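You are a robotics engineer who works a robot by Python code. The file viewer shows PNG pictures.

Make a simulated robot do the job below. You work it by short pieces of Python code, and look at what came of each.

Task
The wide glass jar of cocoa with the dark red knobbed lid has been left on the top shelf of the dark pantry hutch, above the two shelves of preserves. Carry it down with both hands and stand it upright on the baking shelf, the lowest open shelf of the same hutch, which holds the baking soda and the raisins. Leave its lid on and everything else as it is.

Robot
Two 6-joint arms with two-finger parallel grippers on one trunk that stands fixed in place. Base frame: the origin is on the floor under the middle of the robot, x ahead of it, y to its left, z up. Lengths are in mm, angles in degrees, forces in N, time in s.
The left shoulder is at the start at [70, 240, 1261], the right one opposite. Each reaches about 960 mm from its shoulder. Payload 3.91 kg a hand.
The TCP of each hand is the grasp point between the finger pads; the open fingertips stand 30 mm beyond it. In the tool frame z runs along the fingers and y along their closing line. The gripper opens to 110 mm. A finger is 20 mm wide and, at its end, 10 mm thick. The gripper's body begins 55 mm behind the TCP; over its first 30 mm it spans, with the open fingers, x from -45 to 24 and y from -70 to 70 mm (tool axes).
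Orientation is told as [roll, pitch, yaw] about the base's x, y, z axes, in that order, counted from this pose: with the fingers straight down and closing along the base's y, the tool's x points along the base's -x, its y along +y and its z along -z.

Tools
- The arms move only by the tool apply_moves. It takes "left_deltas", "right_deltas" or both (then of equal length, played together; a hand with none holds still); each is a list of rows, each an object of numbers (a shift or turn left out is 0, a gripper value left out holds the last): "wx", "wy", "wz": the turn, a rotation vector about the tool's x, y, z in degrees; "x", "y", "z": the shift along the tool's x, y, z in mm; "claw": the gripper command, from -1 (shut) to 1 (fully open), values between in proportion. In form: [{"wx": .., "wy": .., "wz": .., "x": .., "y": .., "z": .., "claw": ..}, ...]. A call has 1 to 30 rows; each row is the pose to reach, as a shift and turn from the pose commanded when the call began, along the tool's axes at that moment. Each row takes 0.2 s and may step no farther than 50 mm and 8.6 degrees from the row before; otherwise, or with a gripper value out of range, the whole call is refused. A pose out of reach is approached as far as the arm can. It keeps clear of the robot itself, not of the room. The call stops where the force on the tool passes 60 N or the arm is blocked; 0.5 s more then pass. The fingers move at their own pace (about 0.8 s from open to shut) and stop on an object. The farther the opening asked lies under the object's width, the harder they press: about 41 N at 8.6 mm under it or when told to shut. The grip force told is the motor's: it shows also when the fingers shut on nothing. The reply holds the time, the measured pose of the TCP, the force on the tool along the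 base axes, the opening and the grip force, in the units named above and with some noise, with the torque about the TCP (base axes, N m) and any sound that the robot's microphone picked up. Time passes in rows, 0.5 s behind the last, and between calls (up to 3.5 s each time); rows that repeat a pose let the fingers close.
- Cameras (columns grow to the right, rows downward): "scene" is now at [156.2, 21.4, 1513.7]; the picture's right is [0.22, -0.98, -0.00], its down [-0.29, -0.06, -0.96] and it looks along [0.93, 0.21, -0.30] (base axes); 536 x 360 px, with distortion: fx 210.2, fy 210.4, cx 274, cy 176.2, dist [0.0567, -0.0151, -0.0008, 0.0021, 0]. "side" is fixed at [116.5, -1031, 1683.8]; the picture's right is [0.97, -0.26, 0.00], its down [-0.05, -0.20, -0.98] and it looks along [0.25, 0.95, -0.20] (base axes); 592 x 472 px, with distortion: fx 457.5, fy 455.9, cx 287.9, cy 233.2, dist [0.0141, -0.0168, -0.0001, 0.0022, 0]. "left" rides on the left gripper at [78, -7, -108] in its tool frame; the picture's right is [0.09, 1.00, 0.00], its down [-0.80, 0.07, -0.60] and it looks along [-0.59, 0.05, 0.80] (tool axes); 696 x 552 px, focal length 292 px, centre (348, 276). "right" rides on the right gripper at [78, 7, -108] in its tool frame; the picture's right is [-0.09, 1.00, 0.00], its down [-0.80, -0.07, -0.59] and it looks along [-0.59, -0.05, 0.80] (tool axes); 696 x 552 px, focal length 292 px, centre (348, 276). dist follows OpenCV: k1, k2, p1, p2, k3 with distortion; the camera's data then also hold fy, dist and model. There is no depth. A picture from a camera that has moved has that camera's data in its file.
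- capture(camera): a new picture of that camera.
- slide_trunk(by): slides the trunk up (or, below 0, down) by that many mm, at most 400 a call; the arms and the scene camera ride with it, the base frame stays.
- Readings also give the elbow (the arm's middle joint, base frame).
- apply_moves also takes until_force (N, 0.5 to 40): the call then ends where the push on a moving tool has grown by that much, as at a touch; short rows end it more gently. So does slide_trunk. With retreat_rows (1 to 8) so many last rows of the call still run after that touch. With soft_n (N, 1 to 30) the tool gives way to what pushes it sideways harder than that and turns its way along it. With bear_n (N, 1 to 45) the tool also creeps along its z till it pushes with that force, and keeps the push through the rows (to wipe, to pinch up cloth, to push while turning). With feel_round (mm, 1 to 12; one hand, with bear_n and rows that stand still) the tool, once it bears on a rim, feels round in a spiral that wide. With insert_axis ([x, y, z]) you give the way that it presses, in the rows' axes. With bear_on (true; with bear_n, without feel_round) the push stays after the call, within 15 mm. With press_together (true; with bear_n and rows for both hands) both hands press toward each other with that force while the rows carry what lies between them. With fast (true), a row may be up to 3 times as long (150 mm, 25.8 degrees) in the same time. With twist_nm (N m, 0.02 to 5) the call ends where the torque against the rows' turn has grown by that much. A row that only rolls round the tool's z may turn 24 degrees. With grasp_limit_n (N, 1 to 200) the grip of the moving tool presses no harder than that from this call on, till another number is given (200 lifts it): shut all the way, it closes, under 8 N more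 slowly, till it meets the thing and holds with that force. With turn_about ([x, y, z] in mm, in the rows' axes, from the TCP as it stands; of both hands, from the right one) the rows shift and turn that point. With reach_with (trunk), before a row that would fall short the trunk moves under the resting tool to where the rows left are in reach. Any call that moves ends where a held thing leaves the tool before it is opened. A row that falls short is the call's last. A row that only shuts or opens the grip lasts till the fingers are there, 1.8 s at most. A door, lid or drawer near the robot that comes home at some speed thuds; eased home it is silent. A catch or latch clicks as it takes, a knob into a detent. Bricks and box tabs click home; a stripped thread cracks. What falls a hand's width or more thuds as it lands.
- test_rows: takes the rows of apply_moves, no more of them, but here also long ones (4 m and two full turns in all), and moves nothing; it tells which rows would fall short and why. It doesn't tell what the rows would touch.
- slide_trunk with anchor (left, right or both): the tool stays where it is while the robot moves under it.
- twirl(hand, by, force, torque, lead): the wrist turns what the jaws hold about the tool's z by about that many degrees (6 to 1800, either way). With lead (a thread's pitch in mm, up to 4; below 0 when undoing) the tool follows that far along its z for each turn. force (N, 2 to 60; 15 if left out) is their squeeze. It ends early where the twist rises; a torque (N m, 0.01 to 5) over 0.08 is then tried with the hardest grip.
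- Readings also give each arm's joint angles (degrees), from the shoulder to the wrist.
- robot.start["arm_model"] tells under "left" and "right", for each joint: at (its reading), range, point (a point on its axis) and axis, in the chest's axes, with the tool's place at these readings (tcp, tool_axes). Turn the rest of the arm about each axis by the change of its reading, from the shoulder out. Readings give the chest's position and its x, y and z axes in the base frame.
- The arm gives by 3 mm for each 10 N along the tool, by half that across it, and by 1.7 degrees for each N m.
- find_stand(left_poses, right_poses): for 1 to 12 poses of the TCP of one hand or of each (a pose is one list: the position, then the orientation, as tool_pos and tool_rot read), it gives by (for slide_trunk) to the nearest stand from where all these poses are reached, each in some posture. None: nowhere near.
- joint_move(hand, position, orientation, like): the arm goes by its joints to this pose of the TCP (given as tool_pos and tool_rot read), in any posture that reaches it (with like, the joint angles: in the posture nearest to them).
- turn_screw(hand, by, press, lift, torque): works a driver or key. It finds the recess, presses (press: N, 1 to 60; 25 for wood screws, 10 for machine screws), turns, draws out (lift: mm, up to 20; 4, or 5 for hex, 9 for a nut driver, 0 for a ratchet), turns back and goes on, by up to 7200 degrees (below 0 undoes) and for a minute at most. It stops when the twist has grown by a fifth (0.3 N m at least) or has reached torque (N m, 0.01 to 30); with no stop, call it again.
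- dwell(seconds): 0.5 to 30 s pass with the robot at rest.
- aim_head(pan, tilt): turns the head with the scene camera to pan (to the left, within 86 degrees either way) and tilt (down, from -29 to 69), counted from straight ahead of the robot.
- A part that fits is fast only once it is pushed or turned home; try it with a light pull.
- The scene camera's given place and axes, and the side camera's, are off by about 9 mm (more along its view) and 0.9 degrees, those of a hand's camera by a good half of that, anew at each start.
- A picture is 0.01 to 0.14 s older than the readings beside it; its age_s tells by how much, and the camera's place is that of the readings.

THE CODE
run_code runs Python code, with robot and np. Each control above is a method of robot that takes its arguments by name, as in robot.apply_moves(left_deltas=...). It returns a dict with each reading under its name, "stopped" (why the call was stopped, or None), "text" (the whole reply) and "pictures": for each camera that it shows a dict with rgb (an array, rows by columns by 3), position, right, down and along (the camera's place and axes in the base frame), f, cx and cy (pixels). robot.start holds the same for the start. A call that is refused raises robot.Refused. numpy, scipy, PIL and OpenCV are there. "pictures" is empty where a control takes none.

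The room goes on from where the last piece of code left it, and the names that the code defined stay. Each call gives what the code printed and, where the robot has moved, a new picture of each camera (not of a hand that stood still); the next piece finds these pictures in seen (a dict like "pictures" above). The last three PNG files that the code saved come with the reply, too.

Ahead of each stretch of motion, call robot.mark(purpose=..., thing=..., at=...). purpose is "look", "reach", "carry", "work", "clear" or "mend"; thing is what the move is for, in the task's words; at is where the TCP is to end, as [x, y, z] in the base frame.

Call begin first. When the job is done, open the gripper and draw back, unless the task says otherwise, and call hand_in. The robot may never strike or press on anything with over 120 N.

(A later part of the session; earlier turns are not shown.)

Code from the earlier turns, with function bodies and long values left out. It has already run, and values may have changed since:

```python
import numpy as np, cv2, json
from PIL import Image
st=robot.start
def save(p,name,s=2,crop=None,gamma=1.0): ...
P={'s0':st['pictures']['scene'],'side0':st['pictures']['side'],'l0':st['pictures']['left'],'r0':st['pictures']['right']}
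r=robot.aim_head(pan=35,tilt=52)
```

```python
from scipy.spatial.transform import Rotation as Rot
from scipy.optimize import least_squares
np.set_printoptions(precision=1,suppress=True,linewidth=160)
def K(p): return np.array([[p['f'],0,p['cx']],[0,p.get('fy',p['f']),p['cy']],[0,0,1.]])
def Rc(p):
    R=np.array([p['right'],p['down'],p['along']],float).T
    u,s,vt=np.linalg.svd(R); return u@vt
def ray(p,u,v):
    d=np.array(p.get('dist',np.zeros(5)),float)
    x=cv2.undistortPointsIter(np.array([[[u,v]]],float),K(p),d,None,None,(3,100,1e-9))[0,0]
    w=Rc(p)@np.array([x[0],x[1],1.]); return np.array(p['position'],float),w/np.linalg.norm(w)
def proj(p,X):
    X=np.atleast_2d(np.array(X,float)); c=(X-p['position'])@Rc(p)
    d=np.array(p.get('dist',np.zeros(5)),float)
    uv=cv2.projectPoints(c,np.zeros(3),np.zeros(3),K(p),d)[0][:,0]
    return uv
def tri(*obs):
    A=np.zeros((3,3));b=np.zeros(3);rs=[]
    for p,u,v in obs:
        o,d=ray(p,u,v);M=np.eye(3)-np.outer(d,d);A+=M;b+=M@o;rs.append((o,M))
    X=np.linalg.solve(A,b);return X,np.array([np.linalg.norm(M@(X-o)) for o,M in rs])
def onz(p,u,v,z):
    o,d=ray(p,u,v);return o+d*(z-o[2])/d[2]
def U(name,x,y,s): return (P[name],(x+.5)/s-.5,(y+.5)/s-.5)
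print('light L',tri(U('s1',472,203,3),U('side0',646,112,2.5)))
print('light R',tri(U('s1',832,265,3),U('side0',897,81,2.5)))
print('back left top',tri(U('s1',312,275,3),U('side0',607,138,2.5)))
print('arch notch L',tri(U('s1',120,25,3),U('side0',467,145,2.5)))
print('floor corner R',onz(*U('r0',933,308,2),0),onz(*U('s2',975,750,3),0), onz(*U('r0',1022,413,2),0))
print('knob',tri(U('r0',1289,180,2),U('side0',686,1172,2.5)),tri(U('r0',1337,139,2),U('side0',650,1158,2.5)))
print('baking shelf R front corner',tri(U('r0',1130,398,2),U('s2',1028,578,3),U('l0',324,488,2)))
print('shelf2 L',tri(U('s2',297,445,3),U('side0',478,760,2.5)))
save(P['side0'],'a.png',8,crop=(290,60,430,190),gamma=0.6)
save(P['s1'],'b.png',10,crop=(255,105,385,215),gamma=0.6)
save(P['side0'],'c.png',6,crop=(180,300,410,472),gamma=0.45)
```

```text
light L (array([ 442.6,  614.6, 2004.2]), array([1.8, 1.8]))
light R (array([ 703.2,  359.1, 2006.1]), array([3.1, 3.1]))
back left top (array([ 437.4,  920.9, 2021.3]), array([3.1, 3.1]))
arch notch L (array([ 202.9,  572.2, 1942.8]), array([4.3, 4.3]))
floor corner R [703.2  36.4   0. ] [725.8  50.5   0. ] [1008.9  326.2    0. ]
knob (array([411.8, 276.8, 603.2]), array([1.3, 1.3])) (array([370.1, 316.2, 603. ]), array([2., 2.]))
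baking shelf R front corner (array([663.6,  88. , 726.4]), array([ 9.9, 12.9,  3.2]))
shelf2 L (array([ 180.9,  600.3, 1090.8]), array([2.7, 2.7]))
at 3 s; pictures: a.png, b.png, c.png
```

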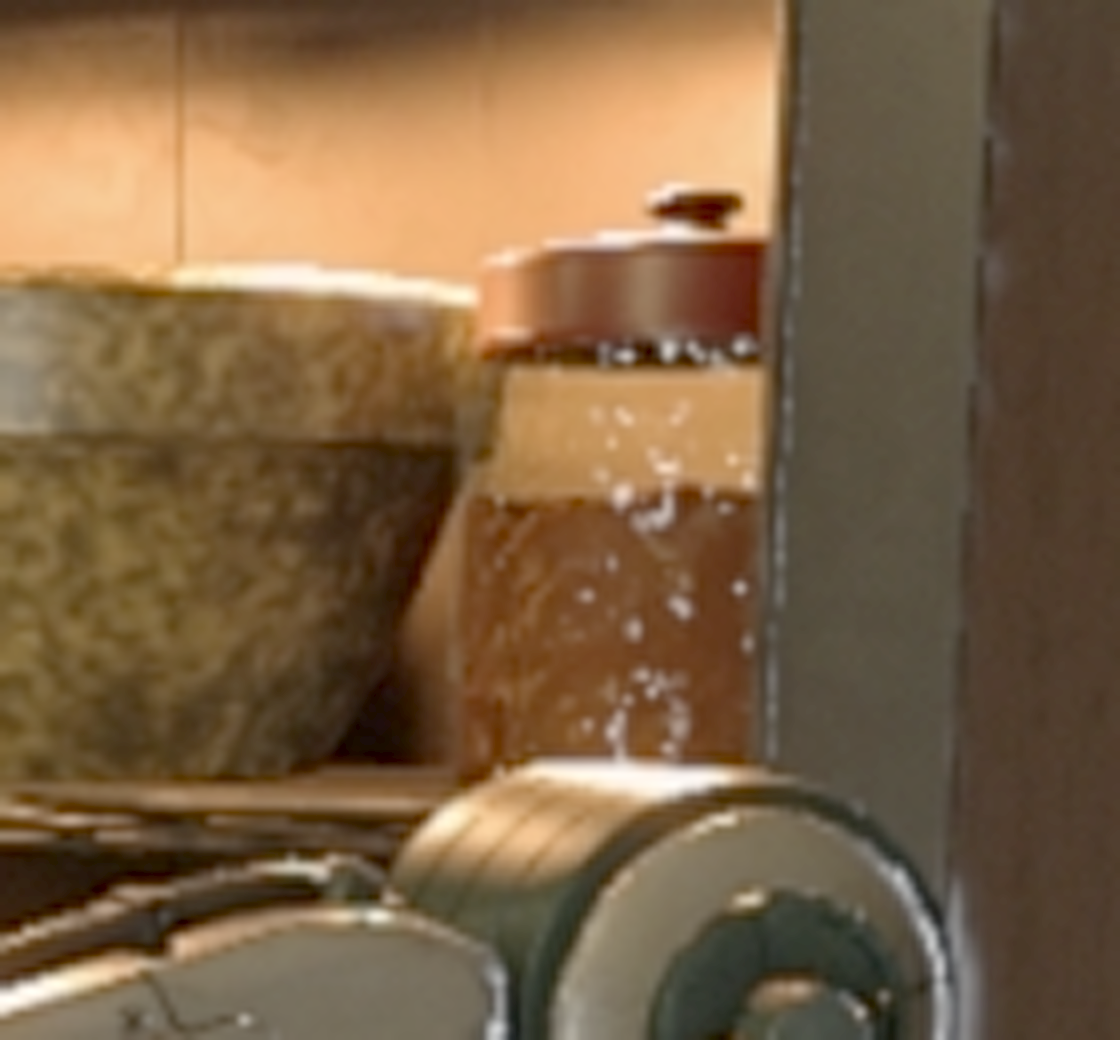

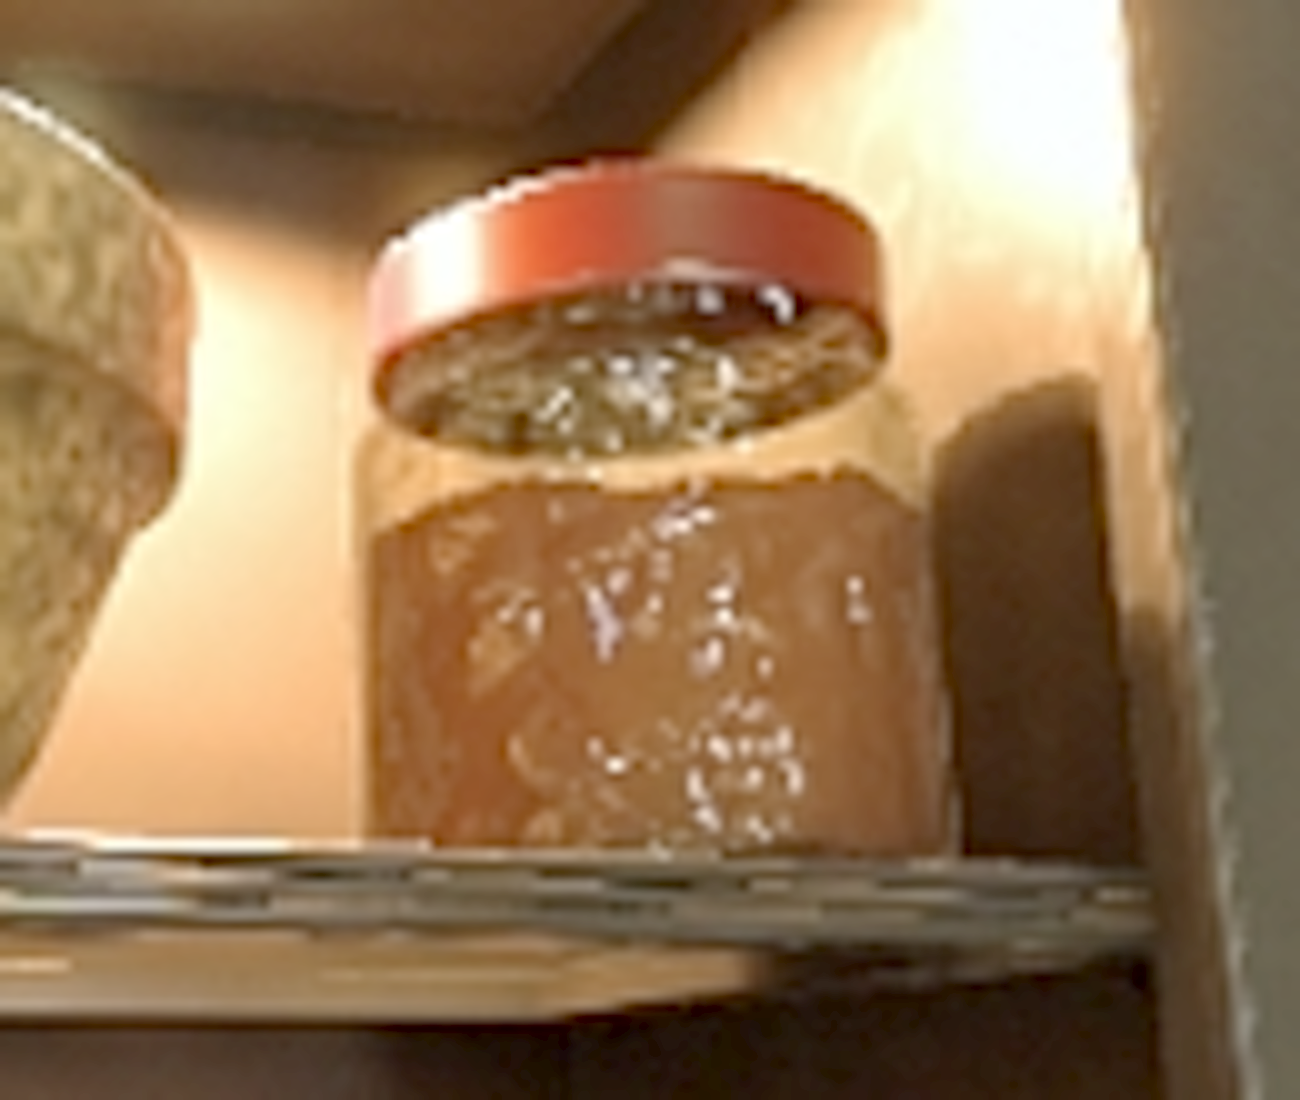

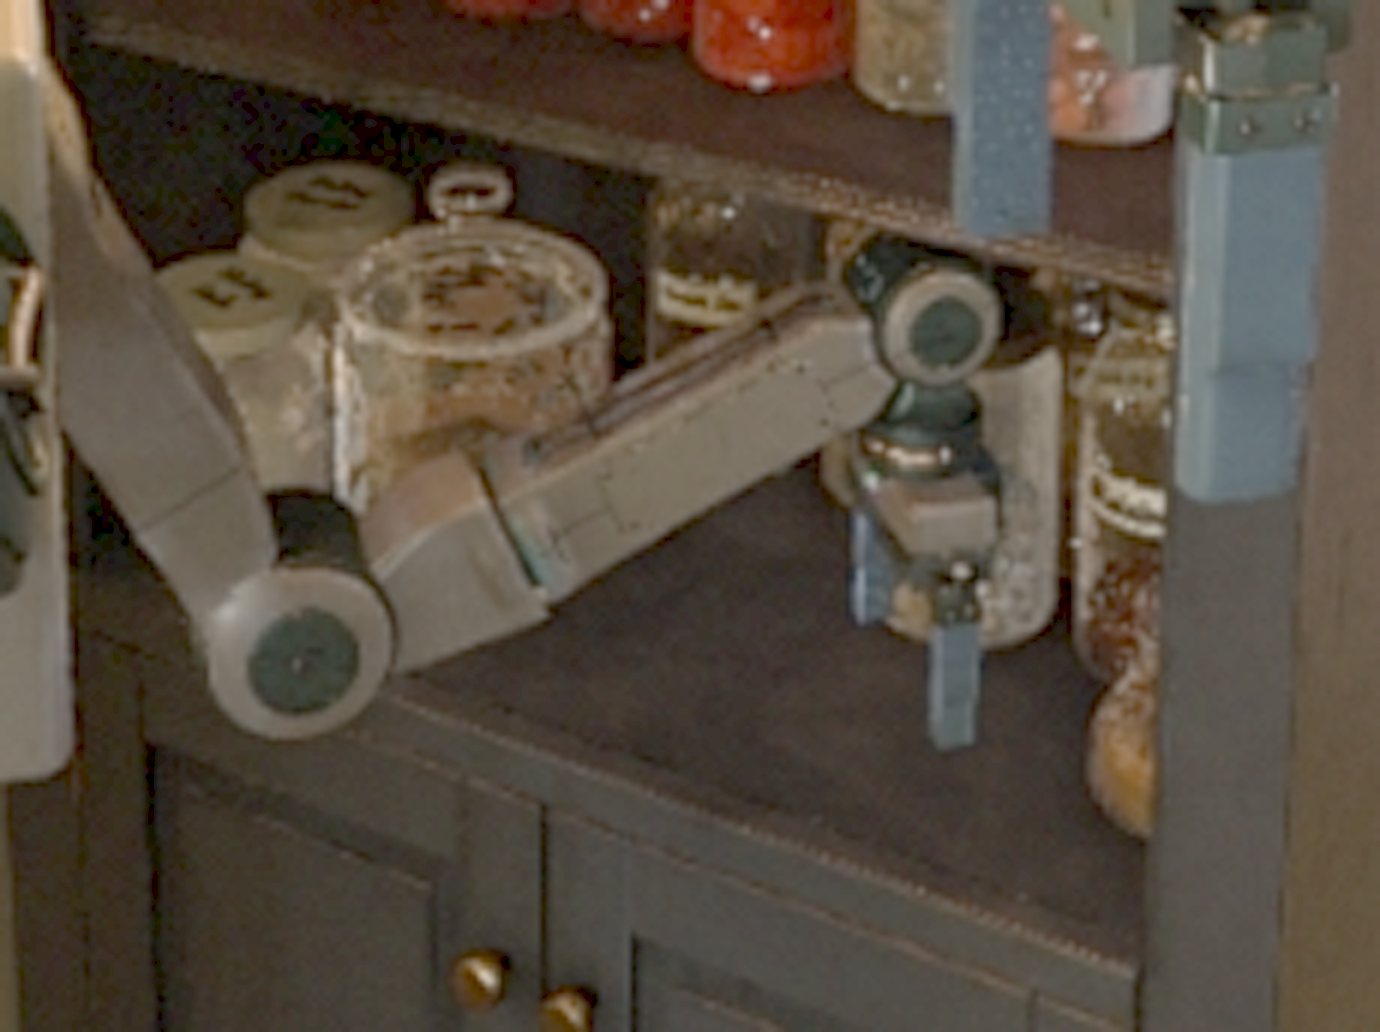

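```python
TH=45.5
def RH(): return Rot.from_euler('z',TH,degrees=True).as_matrix()
def H(X): return np.array(X,float)@RH()      # base->hutch (depth, left, z)
def B(h): return np.array(h,float)@RH().T
def C(name,x,y,s,x0,y0): return (P[name],x0+(x+.5)/s-.5,y0+(y+.5)/s-.5)
def ond(p,u,v,dd):
    o,d=ray(p,u,v);o=H(o);d=H(d);return o+d*(dd-o[0])/d[0]
for n,X in dict(lightL=[442.6,614.6,2004],lightR=[703.2,359.1,2006],backleft=[437.4,920.9,2021],notch=[202.9,572.2,1942],floorR=[703,36,0],floorR2=[725.8,50.5,0],backR=[1008.9,326.2,0],k1=[411.8,276.8,603],k2=[370.1,316.2,603],bs=[663.6,88,726],sh2=[180.9,600.3,1090],Lt=st['left_tool_pos'],Rt=st['right_tool_pos'],shL=[70,240,1261],shR=[70,-240,1261]).items(): print(n,H(X))
def fitcyl(tang,cent=(),x0=(700,250,75)):
    def res(x):
        r=[]
        for ob,sg in tang:
            o,d=ray(*ob);d2=d[:2]/np.linalg.norm(d[:2]);nn=np.array([-d2[1],d2[0]])
            r.append(nn@(o[:2]-x[:2])-sg*x[2])
        for ob in cent:
            o,d=ray(*ob);d2=d[:2]/np.linalg.norm(d[:2]);nn=np.array([-d2[1],d2[0]])
            r.append(nn@(o[:2]-x[:2]))
        return r
    s=least_squares(res,x0);return s.x,s.fun
S1=lambda x,y:C('s1',x,y,10,255,105)
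SD=lambda x,y:C('side0',x,y,8,290,60)
x,f=fitcyl([(S1(355,500),1),(S1(360,820),1),(S1(935,520),-1),(S1(962,840),-1),(SD(456,500),1),(SD(452,750),1),(U('s0',625,128,3),1),(U('s0',828,160,3),-1)],[SD(695,205)])
print('jar',x,f,H([x[0],x[1],0]))
jar=x
x2,f=fitcyl([(S1(368,340),1),(S1(887,300),-1),(SD(478,310),1)],[SD(695,205)]);print('lid',x2,f)
def zat(ob,xy):
    o,d=ray(*ob);t=(np.array(xy)-o[:2])@d[:2]/(d[:2]@d[:2]);return (o+t*d)[2]
print('knob top',zat(SD(695,186),jar[:2]),'lid top',zat(SD(480,258),jar[:2]),'lid bot',zat(SD(480,355),jar[:2]),'cocoa',zat(SD(465,497),jar[:2]),'bottom',zat(SD(455,785),jar[:2]))
print('s1 lid bot',zat(S1(372,385),jar[:2]),'shoulder',zat(S1(355,470),jar[:2]))
xb,f=fitcyl([(U('s1',440,385,3),1),(U('s1',823,405,3),-1),(U('side0',620,260,2.5),1),(SD(505,390),-1)],x0=(550,500,200));print('bowl',xb,f,H([xb[0],xb[1],0]))
print('bowl top',zat(U('side0',620,247,2.5),xb[:2]),'band',zat(U('side0',622,290,2.5),xb[:2]),'bot',zat(U('side0',678,390,2.5),xb[:2]))
xb2,f=fitcyl([(U('side0',678,388,2.5),1),(U('side0',826,388,2.5),-1),(U('s1',503,556,3),1),(U('s1',765,562,3),-1)],x0=(550,500,200));print('bowl low',xb2,f)
for dd in (530,540,550,560):
    print(dd)
    print(' top shelf',ond(*U('s1',1108,575,3),dd),ond(*U('s1',1110,600,3),dd),ond(*U('s1',10,549,3),dd),ond(*U('s0',878,173,3),dd),ond(*U('s0',878,215,3),dd),ond(*U('s0',10,38,3),dd),ond(*U('side0',465,393,2.5),dd))
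    print(' sh3',ond(*U('s1',1150,940,3),dd),ond(*U('s0',870,502,3),dd),ond(*U('s0',870,527,3),dd),ond(*U('s0',5,668,3),dd))
    print(' sh2',ond(*U('s0',865,757,3),dd),ond(*U('s0',865,776,3),dd),ond(*U('s2',1120,345,3),dd),ond(*U('s2',1115,360,3),dd),ond(*U('s2',297,440,3),dd),ond(*C('side0',1165,255,6,180,300),dd),ond(*C('side0',1165,295,6,180,300),dd))
    print(' bake',ond(*U('s2',1028,578,3),dd),ond(*C('side0',1135,972,6,180,300),dd),ond(*C('side0',420,700,6,180,300),dd),ond(*U('r0',1130,398,2),dd))
```

```text
lightL [ 748.6  115.1 2004. ]
lightR [ 749.  -249.9 2006. ]
backleft [ 963.4  333.5 2021. ]
notch [ 550.3  256.3 1942. ]
floorR [ 518.4 -476.2    0. ]
floorR2 [ 544.7 -482.3    0. ]
backR [ 939.8 -491.     0. ]
k1 [486.1 -99.7 603. ]
k2 [484.9 -42.3 603. ]
bs [ 527.9 -411.6  726. ]
sh2 [ 555.   291.7 1090. ]
Lt [ 590.9 -260.1  835.5]
Rt [-132.  -622.4 1438.8]
shL [ 220.2  118.3 1261. ]
shR [-122.1 -218.1 1261. ]
jar [709.1 226.9  80.5] [ 1.8  2.   1.5  0.9  0.8 -0.1 -4.3 -2.1 -0.3] [ 658.8 -346.7    0. ]
lid [710.8 231.2  74.8] [-0.3  0.3  0.6 -0.5]
knob top 1841.1405798014093 lid top 1817.5872676233948 lid bot 1783.8020064262998 cocoa 1733.7144618330349 bottom 1629.5924411788492
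s1 lid bot 1791.3218100194545 shoulder 1764.82216077183
bowl [559.7 489.2 173.2] [-1.1  0.6  1.2 -0.5] [741.2 -56.3   0. ]
bowl top 1815.4601325357846 band 1760.4050851719646 bot 1628.5757982829182
bowl low [557.6 482.  107.1] [-8.9  4.9  8.5 -5.3]
530
 top shelf [ 530.  -398.6 1630.7] [ 530.  -398.2 1612. ] [ 530.   226.5 1622. ] [ 530.  -403.4 1619.6] [ 530.  -404.4 1593.4] [ 530.     1.7 1615. ] [ 530.   266.  1625.3]
 sh3 [ 530.  -399.9 1388.3] [ 530.  -403.5 1380.4] [ 530.  -404.  1358.7] [ 530.    63.6 1372.7]
 sh2 [ 530.  -403.4 1132.8] [ 530.  -403.8 1111.7] [ 530.  -390.7 1115. ] [ 530.  -392.4 1099.3] [ 530.   266.1 1118.3] [ 530.  -413.  1112.2] [ 530.  -413.7 1091.8]
 bake [ 530.  -406.6  747.8] [ 530.  -411.5  721.7] [530.   24.9 731. ] [ 530.  -408.5  708.7]
540
 top shelf [ 540.  -406.9 1632.3] [ 540.  -406.4 1613.1] [ 540.   233.7 1623.4] [ 540.  -411.  1622.2] [ 540.  -412.  1595.4] [ 540.     4.1 1617.5] [ 540.   275.1 1624.8]
 sh3 [ 540.  -408.2 1383.9] [ 540.  -411.1 1377.1] [ 540.  -411.6 1354.8] [ 540.    67.6 1369.3]
 sh2 [ 540.  -410.9 1123.4] [ 540.  -411.3 1101.8] [ 540.  -398.8 1106.8] [ 540.  -400.6 1090.6] [ 540.   273.9 1110.2] [ 540.  -409.6 1107.4] [ 540.  -410.4 1086.8]
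 bake [ 540.  -415.2  730.7] [ 540.  -408.2  713.6] [540.   31.9 722.9] [ 540.  -406.3  696.9]
550
 top shelf [ 550.  -415.2 1633.9] [ 550.  -414.7 1614.2] [ 550.   241.  1624.8] [ 550.  -418.6 1624.8] [ 550.  -419.6 1597.4] [ 550.     6.5 1620. ] [ 550.   284.1 1624.3]
 sh3 [ 550.  -416.6 1379.4] [ 550.  -418.6 1373.8] [ 550.  -419.2 1351. ] [ 550.    71.5 1365.8]
 sh2 [ 550.  -418.5 1114. ] [ 550.  -418.9 1091.9] [ 550.  -407.  1098.6] [ 550.  -408.8 1082. ] [ 550.   281.7 1102. ] [ 550.  -406.3 1102.5] [ 550.  -407.1 1081.8]
 bake [ 550.  -423.7  713.6] [ 550.  -404.9  705.4] [550.   38.9 714.9] [ 550.  -404.1  685.1]
560
 top shelf [ 560.  -423.5 1635.5] [ 560.  -423.  1615.4] [ 560.   248.2 1626.2] [ 560.  -426.1 1627.4] [ 560.  -427.2 1599.3] [ 560.     8.9 1622.5] [ 560.   293.2 1623.8]
 sh3 [ 560.  -424.9 1375. ] [ 560.  -426.2 1370.6] [ 560.  -426.8 1347.2] [ 560.    75.5 1362.3]
 sh2 [ 560.  -426.1 1104.6] [ 560.  -426.5 1082. ] [ 560.  -415.2 1090.3] [ 560.  -417.  1073.4] [ 560.   289.4 1093.9] [ 560.  -403.  1097.7] [ 560.  -403.8 1076.7]
 bake [ 560.  -432.3  696.4] [ 560.  -401.6  697.3] [560.   45.9 706.8] [ 560.  -401.9  673.3]
at 3 s; pictures: none, as the robot has not moved
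```

```python
R0=np.diag([-1.,1,-1])
def Rt(rpy): return Rot.from_euler('xyz',rpy,degrees=True).as_matrix()@R0
def rpy(R): return Rot.from_matrix(R@R0).as_euler('xyz',degrees=True)
def avg(cam,n=8):
    ps=[robot.capture(camera=cam)['pictures'][cam] for i in range(n)]
    p=dict(ps[-1]);p['rgb']=np.mean([q['rgb'] for q in ps],0).round().astype(np.uint8)
    for k in('position','right','down','along'): p[k]=np.mean([q[k] for q in ps],0)
    return p
P['side1']=avg('side')
def draw(p,name,lines,s=4,crop=None,gamma=0.6):
    im=p['rgb'];x0=y0=0
    if crop: x0,y0=crop[:2];im=im[crop[1]:crop[3],crop[0]:crop[2]]
    im=cv2.resize(im,None,fx=s,fy=s,interpolation=cv2.INTER_CUBIC);im=(255*(im/255.)**gamma).astype(np.uint8).copy()
    for L,col in lines:
        L=np.atleast_2d(np.array(L,float))
        if len(L)>1: L=np.concatenate([np.linspace(a,b,8) for a,b in zip(L[:-1],L[1:])])
        c=(L-p['position'])@Rc(p);ok=(c[:,2]>5)&(np.hypot(c[:,0],c[:,1])<1.7*c[:,2])
        uv=(proj(p,L)-[x0,y0]+.5)*s-.5
        if len(L)==1:
            if ok[0]: cv2.circle(im,tuple(int(a) for a in uv[0]),4,col,1)
        for i in range(len(L)-1):
            if ok[i] and ok[i+1]: cv2.line(im,tuple(int(a) for a in uv[i]),tuple(int(a) for a in uv[i+1]),col,1,cv2.LINE_AA)
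    Image.fromarray(im).save(name)
def box(lo,hi,R=np.eye(3),t=np.zeros(3),col=(255,0,0)):
    out=[]
    import itertools
    c=[np.array(v) for v in itertools.product(*zip(lo,hi))]
    for i in range(8):
        for j in range(i):
            if bin(i^j).count('1')==1: out.append(([R@c[i]+t,R@c[j]+t],col))
    return out
R=Rt(st['right_tool_rot']);t=np.array(st['right_tool_pos'])
L=box([-45,-70,-85],[24,70,-55],R,t)+box([-10,55,-55],[10,65,30],R,t,(0,255,0))+box([-10,-65,-55],[10,-55,30],R,t,(0,255,0))+[([R@[78,7,-108]+t],(255,255,0)),([R@[0,0,-190]+t],(255,255,0))]
draw(P['side1'],'a.png',L,5,(270,140,440,400))
draw(P['side1'],'b.png',[],5,(270,140,440,400))
R=Rt(st['left_tool_rot']);t=np.array(st['left_tool_pos'])
L=box([-45,-70,-85],[24,70,-55],R,t)+box([-10,55,-55],[10,65,30],R,t,(0,255,0))+box([-10,-65,-55],[10,-55,30],R,t,(0,255,0))+[([R@[78,-7,-108]+t],(255,255,0)),([R@[0,0,-190]+t],(255,255,0)),([st['left_elbow']],(255,255,0))]
draw(P['side1'],'c.png',L,8,(200,320,380,440))
```

```text
at 3 s; pictures: a.png, b.png, c.png
```

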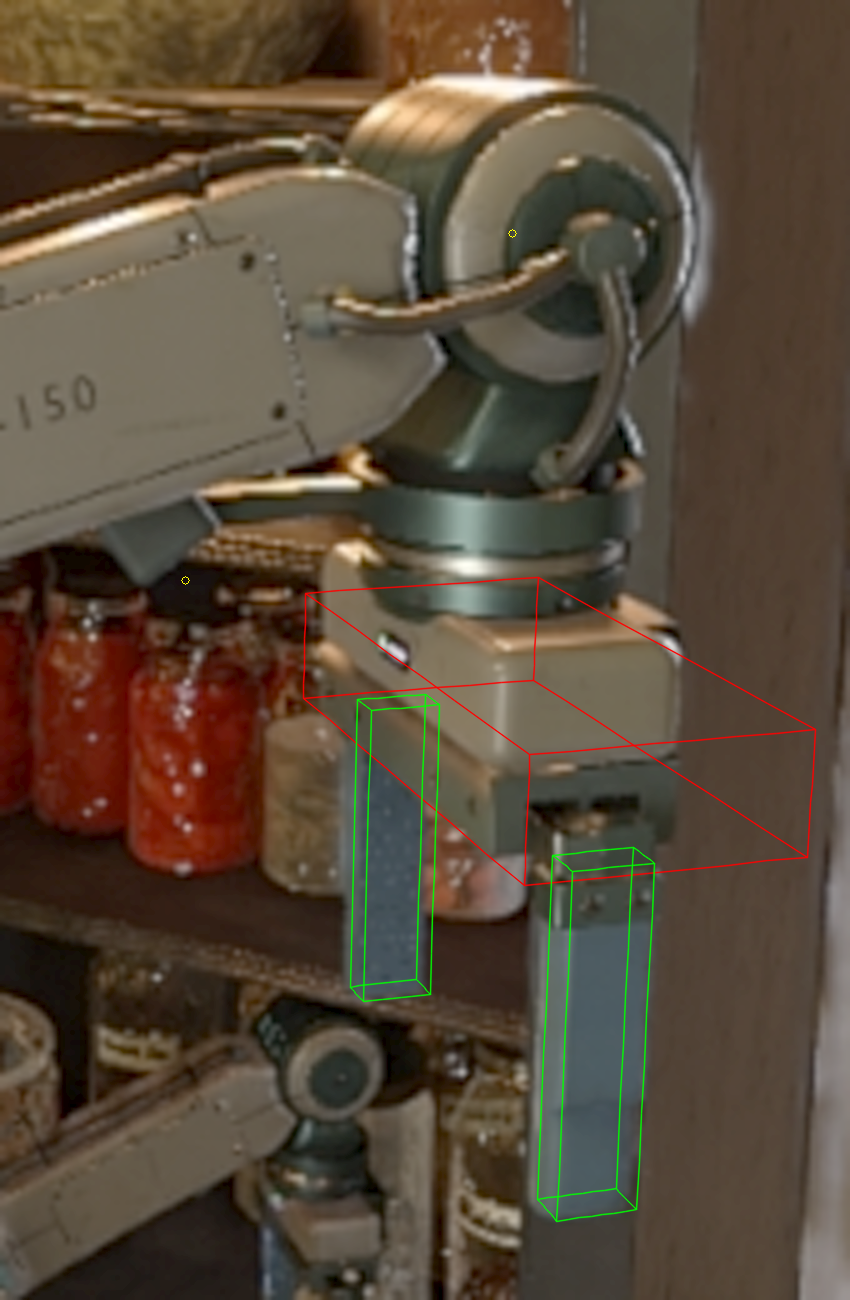

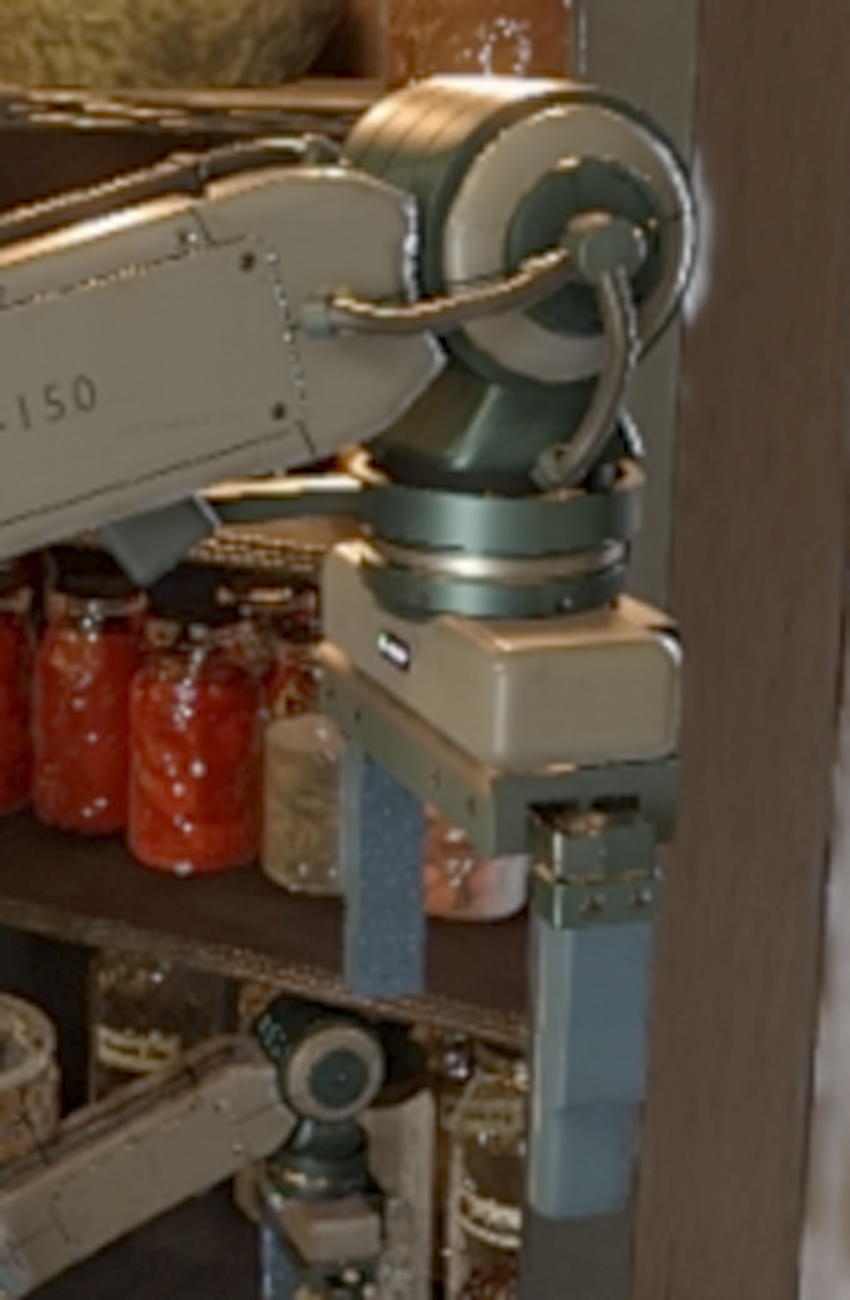

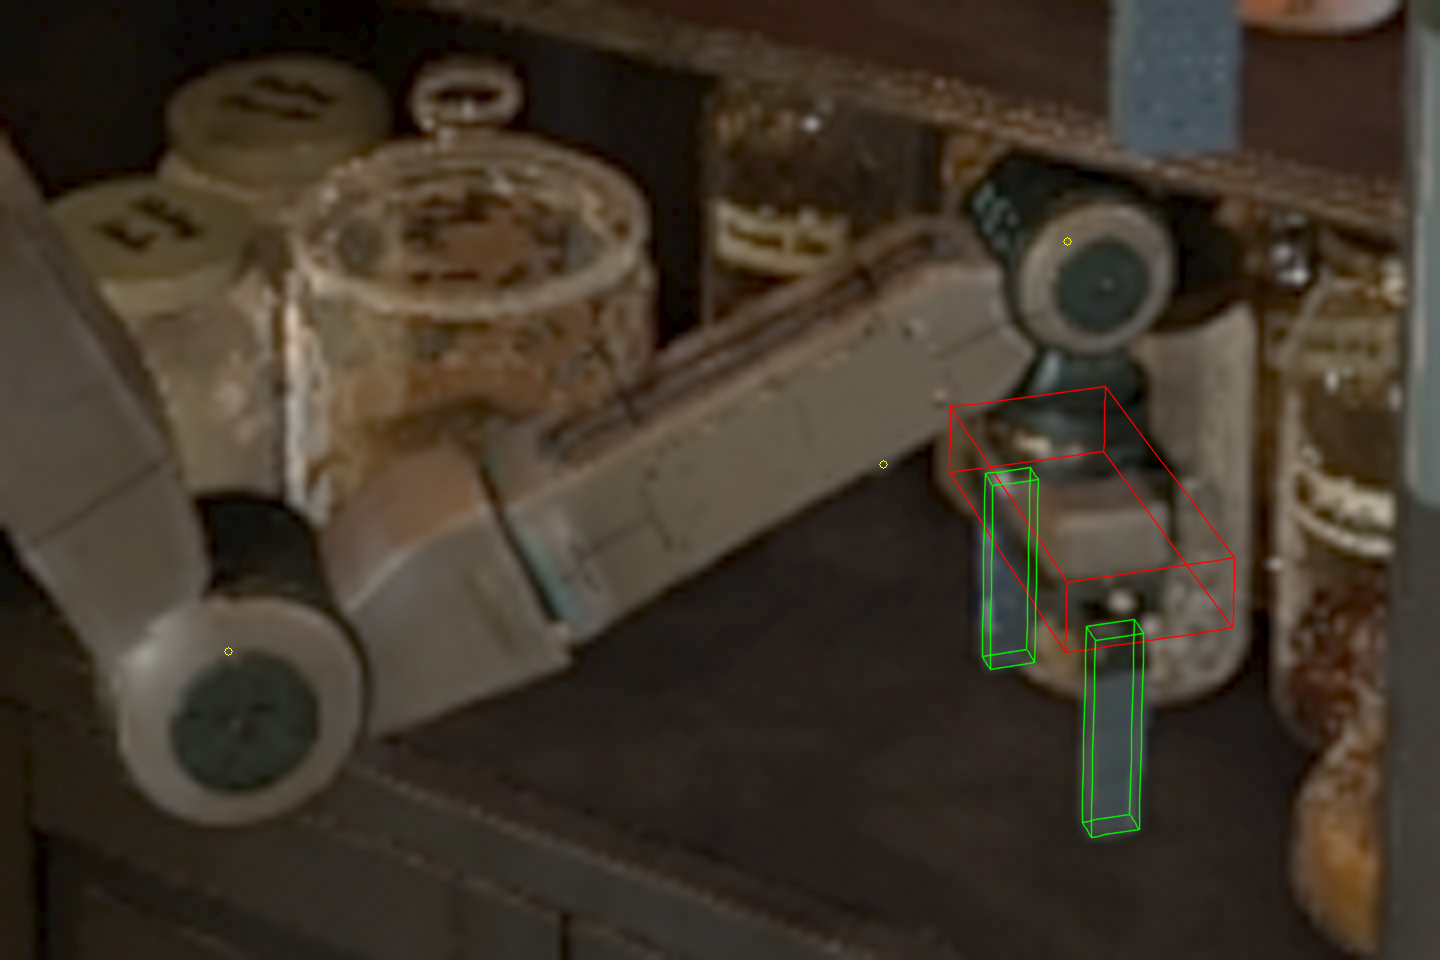

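```python
AM=st['arm_model']
CH0=np.array(st['chest position']);CA=np.array(st['chest axes']).T
def rodr(a,t):
    a=np.array(a,float);a/=np.linalg.norm(a);Kx=np.array([[0,-a[2],a[1]],[a[2],0,-a[0]],[-a[1],a[0],0]])
    return np.eye(3)+np.sin(t)*Kx+(1-np.cos(t))*Kx@Kx
def fk(h,q,cz=CH0[2]):
    m=AM[h];R=CA.copy();t=np.array([CH0[0],CH0[1],cz]);pts=[];axs=[]
    for i in range(7):
        p=np.array(m['point'][i]);pts.append(R@p+t);axs.append(R@np.array(m['axis'][i]))
        if i==2: continue
        Q=rodr(m['axis'][i],np.radians(q[i]-m['at'][i]))
        t=t+R@(p-Q@p);R=R@Q
    return R@np.array(m['tcp'])+t,R@np.array(m['tool_axes']).T,np.array(pts),np.array(axs)
for h in('left','right'):
    o=fk(h,st[h+'_joint angles']);print(o[0],rpy(o[1]),o[2][3],st[h+'_tool_pos'],st[h+'_elbow'])
IDX=[0,1,3,4,5,6]
def ik(h,p,R,cz,q0):
    lo=np.array(AM[h]['range'])[IDX,0];hi=np.array(AM[h]['range'])[IDX,1]
    def full(x): q=np.zeros(7);q[IDX]=x;return q
    def res(x):
        a,b,_,_=fk(h,full(x),cz);return np.r_[a-p,200*Rot.from_matrix(b@R.T).as_rotvec()]
    s=least_squares(res,np.clip(np.array(q0,float)[IDX],lo+.01,hi-.01),bounds=(lo,hi),max_nfev=60)
    return full(s.x),np.linalg.norm(s.fun)
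def ikall(h,p,R,cz,n=25):
    rg=np.array(AM[h]['range']);out=[];rs=np.random.RandomState(0)
    for i in range(n):
        q,e=ik(h,p,R,cz,rs.uniform(rg[:,0],rg[:,1]))
        if e<1 and not any(np.abs(q-o).max()<2 for o in out): out.append(q)
    return out
def hand_R(yaw,pitch=0,roll=0):
    # yaw in base; pitch up positive; roll 0: tool x (camera) to the right, 90: camera up, 180: camera left
    y,p,r=np.radians([yaw,pitch,roll])
    z=np.array([np.cos(y)*np.cos(p),np.sin(y)*np.cos(p),np.sin(p)]);rt=np.array([np.sin(y),-np.cos(y),0]);up=np.cross(rt,z)
    x=np.cos(r)*rt+np.sin(r)*up;return np.array([x,np.cross(z,x),z]).T
yaw=15;a=np.array([np.cos(np.radians(yaw)),np.sin(np.radians(yaw)),0]);l=np.array([-a[1],a[0],0]);J=np.array([709,227,1703.])
for h,sg in(('left',1),('right',-1)):
  for roll in (0,180):
    for q in ikall(h,J+sg*90*l-15*a,hand_R(yaw,0,roll),1444):
        o=fk(h,q,1444);print(h,roll,q,'elbow',H(o[2][3]),'wrist',H(o[2][5]))
P['s2']=avg('scene')
save(P['s2'],'a.png',7,crop=(130,105,360,225),gamma=0.45)
P['r0']=avg('right')
save(P['r0'],'b.png',8,crop=(546,140,696,300),gamma=0.45)
```

```text
[596.6 238.8 837.3] [-0.1 -0.1 -0. ] [259.7 239.1 898. ] [599.7, 239.2, 835.5] [262.5, 237.9, 898.9]
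[ 348.5 -530.2 1440.9] [-0.1  0.  -0.1] [   2.3 -543.1 1531.1] [351.4, -530.4, 1438.8] [5.8, -541.7, 1530.3]
left 0 [ 72.9   3.8   0.  106.9 -11.3 -90.   91.2] elbow [ 516.5 -145.3 1343.2] wrist [ 527.9 -165.  1703. ]
left 180 [ 72.9   3.8   0.  106.9 -11.3 -90.  -88.8] elbow [ 516.5 -145.2 1343.2] wrist [ 527.9 -164.9 1703. ]
at 3 s; pictures: a.png, b.png
```

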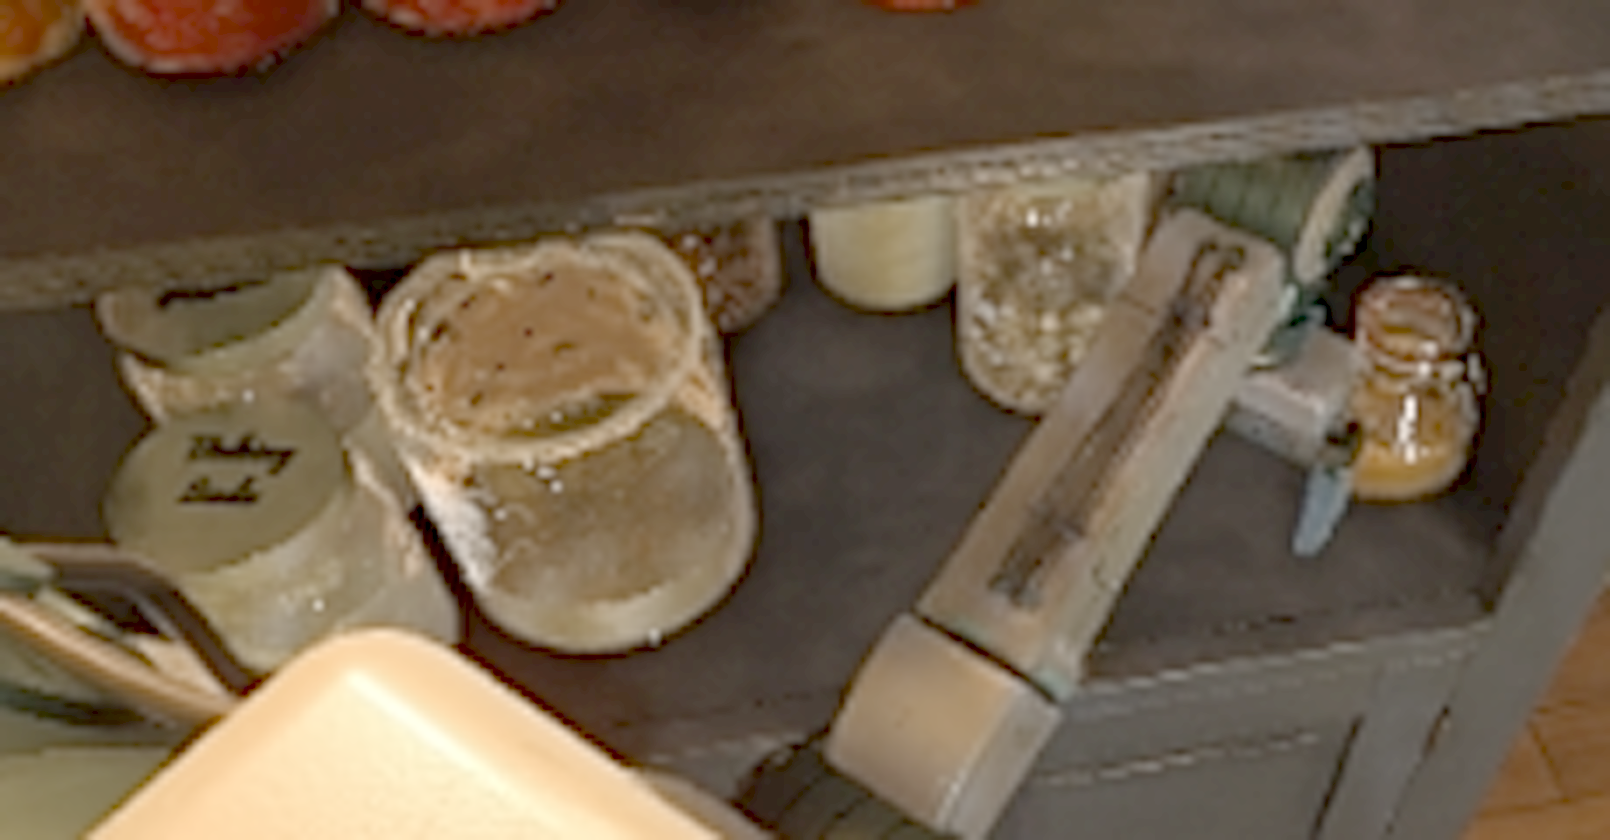

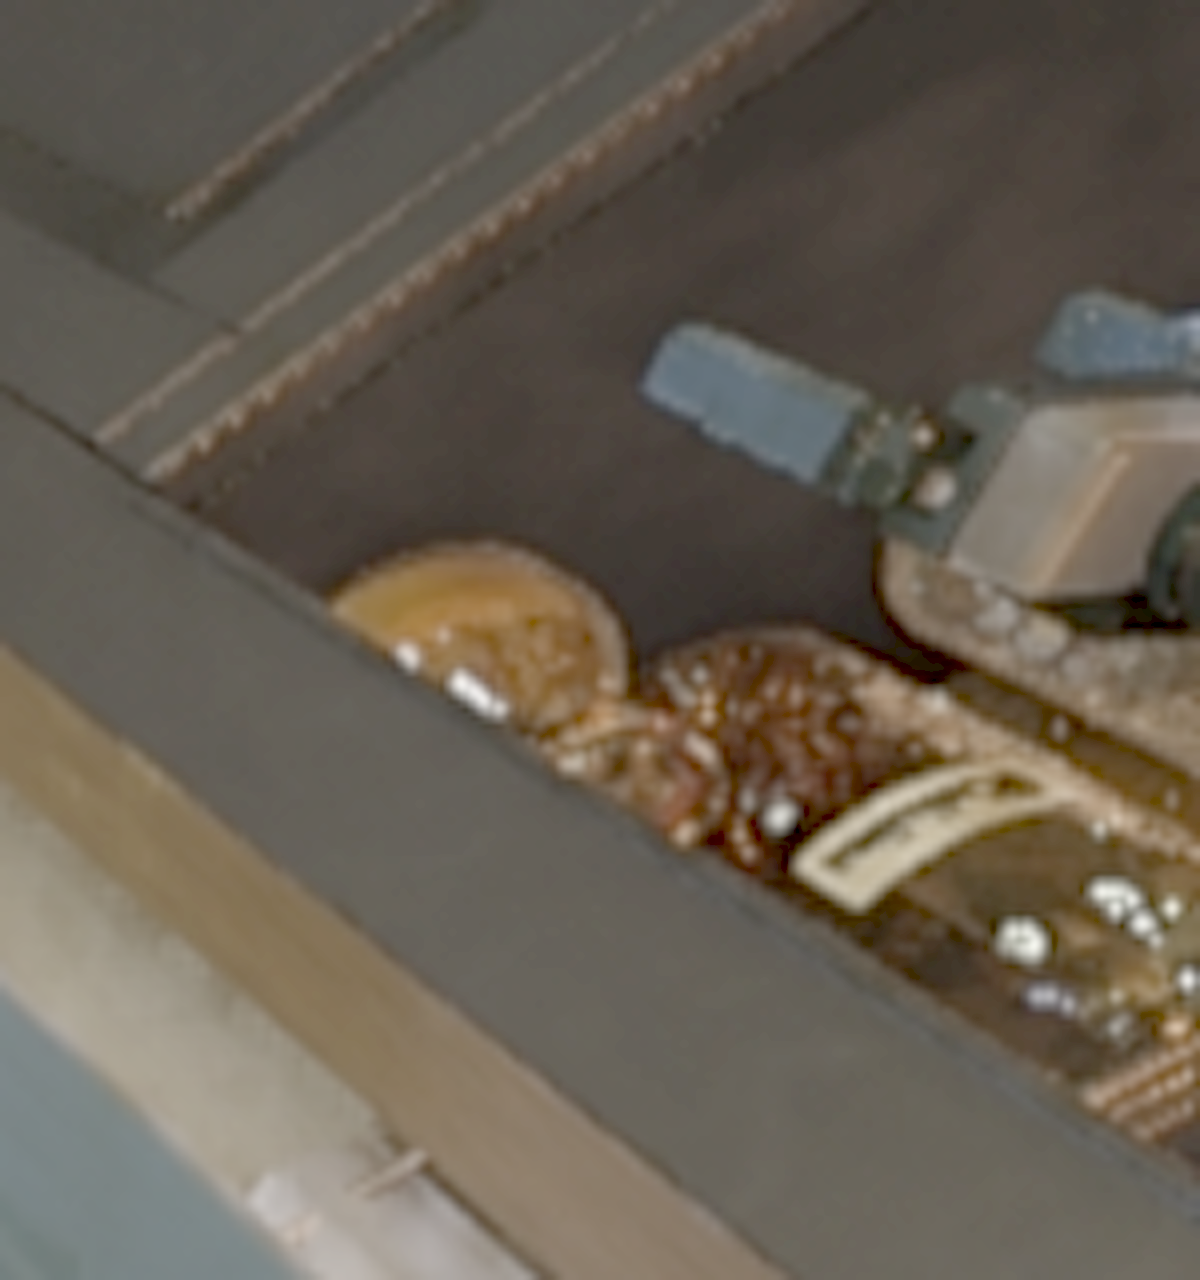

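```python
def unit(v): v=np.array(v,float);return v/np.linalg.norm(v)
def circ(c,ax,r,n=24):
    ax=unit(ax);u=unit(np.cross(ax,[0.3,0.5,0.81]));v=np.cross(ax,u);t=np.linspace(0,2*np.pi,n+1)
    return np.array(c)+r*(np.outer(np.cos(t),u)+np.outer(np.sin(t),v))
def cylL(c,ax,r,h0,h1,col=(255,0,0)): return [(circ(np.array(c)+unit(ax)*h,ax,r),col) for h in(h0,h1)]
def taperL(a,b,ax,w0,h0,w1,h1,col=(0,255,255)):
    z=unit(b-a);u=unit(ax-z*(ax@z));v=np.cross(z,u);sg=[(1,1),(1,-1),(-1,-1),(-1,1),(1,1)]
    A=[a+i*w0*u+j*h0*v for i,j in sg];Bq=[b+i*w1*u+j*h1*v for i,j in sg]
    return [(A,col),(Bq,col)]+[([x,y],col) for x,y in zip(A,Bq)]
OFF=np.array([3.,0,-1.5])
def armL(h,q,cz):
    p,R,pts,axs=fk(h,q,cz);pts=pts+OFF;p=p+OFF
    f=unit(pts[5]-pts[4])
    return cylL(pts[3],axs[3],47,-42,42)+cylL(pts[5],axs[5],34,-34,34)+taperL(pts[4],pts[5]-25*f,axs[5],32,32,27,27)+taperL(pts[4]-80*f,pts[4],axs[3],38,38,38,38)+taperL(pts[2],pts[3],axs[3],42,42,36,36)
L=armL('left',st['left_joint angles'],CH0[2])+armL('right',st['right_joint angles'],CH0[2])
draw(P['side1'],'a.png',L,3.5,(0,140,440,450))
draw(P['s2'],'b.png',L,7,(200,105,360,255),0.45)
draw(P['side1'],'c.png',L,8,(180,310,380,440))
S2=lambda x,y:C('s2',x,y,7,130,105)
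R0_=lambda x,y:C('r0',x,y,8,546,140)
SB=lambda x,y:C('side0',x,y,6,180,300)
def show(n,r): x,f=r;print(n,H([x[0],x[1],0])[:2],round(x[2],1),f)
show('honey',fitcyl([(S2(1345,450),1),(S2(1482,420),-1),(SB(1088,750),1),(R0_(560,560),1)],x0=(730,190,45)))
show('oats',fitcyl([(S2(958,320),1),(S2(1148,200),-1),(SB(1062,560),-1),(U('l0',1170,545,2),1),(R0_(900,640),-1)],x0=(700,380,60)))
show('big',fitcyl([(S2(470,600),1),(S2(757,500),-1),(SB(335,400),1),(SB(612,350),-1)],x0=(450,480,100)))
for z in (700,710,720,730):
    print(z,'l0 edge',H(onz(*U('l0',324,488,2),z)),H(onz(*U('l0',762,0,2),z)),'groove',H(onz(*U('l0',490,405,2),z)),H(onz(*U('l0',900,0,2),z)))
    print('   r0 edge',H(onz(*R0_(150,478),z)),H(onz(*R0_(780,5),z)),'groove',H(onz(*R0_(192,505),z)),H(onz(*R0_(865,2),z)),'s2',H(onz(*S2(1490,622),z)),H(onz(*S2(660,760),z)),'side',H(onz(*SB(1135,972),z)),H(onz(*SB(420,700),z)))
```

```text
honey [ 622.8 -381.4] 33.7 [-0.3 -0.1 -3.8  4.1]
oats [ 797. -203.] 58.7 [ 0.2 -0.3 -1.2 -0.2  1.4]
big [683.5  86.3] 87.8 [ 0.2 -0.1 -0.3  0.1]
700 l0 edge [ 524.2 -434.3  700. ] [ 522.3 -173.8  700. ] groove [ 549.5 -340.8  700. ] [ 549.5 -141.8  700. ]
   r0 edge [ 538.4 -407.2  700. ] [ 541.2 -191.3  700. ] groove [ 561.2 -402.3  700. ] [ 562.3 -172.8  700. ] s2 [ 552.6 -428.8  700. ] [550.3  71.1 700. ] side [ 556.7 -402.7  700. ] [568.5  51.9 700. ]
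710 l0 edge [ 524.5 -425.   710. ] [ 522.7 -175.2  710. ] groove [ 548.7 -335.4  710. ] [ 548.7 -144.5  710. ]
   r0 edge [ 529.9 -409.   710. ] [ 532.7 -195.6  710. ] groove [ 552.4 -404.2  710. ] [ 553.5 -177.4  710. ] s2 [ 546.8 -423.8  710. ] [544.6  69.4 710. ] side [ 544.4 -406.8  710. ] [556.1  43.2 710. ]
720 l0 edge [ 524.8 -415.7  720. ] [ 523.  -176.7  720. ] groove [ 548.  -329.9  720. ] [ 548.  -147.3  720. ]
   r0 edge [ 521.5 -410.9  720. ] [ 524.2 -200.   720. ] groove [ 543.7 -406.1  720. ] [ 544.7 -182.   720. ] s2 [ 541.  -418.8  720. ] [538.8  67.8 720. ] side [ 532.1 -410.9  720. ] [543.6  34.4 720. ]
730 l0 edge [ 525.1 -406.4  730. ] [ 523.4 -178.1  730. ] groove [ 547.3 -324.5  730. ] [ 547.3 -150.1  730. ]
   r0 edge [ 513.  -412.7  730. ] [ 515.7 -204.4  730. ] groove [ 534.9 -408.   730. ] [ 536.  -186.6  730. ] s2 [ 535.3 -413.9  730. ] [533.1  66.1 730. ] side [ 519.8 -415.   730. ] [531.2  25.7 730. ]
at 3 s; pictures: a.png, b.png, c.png
```

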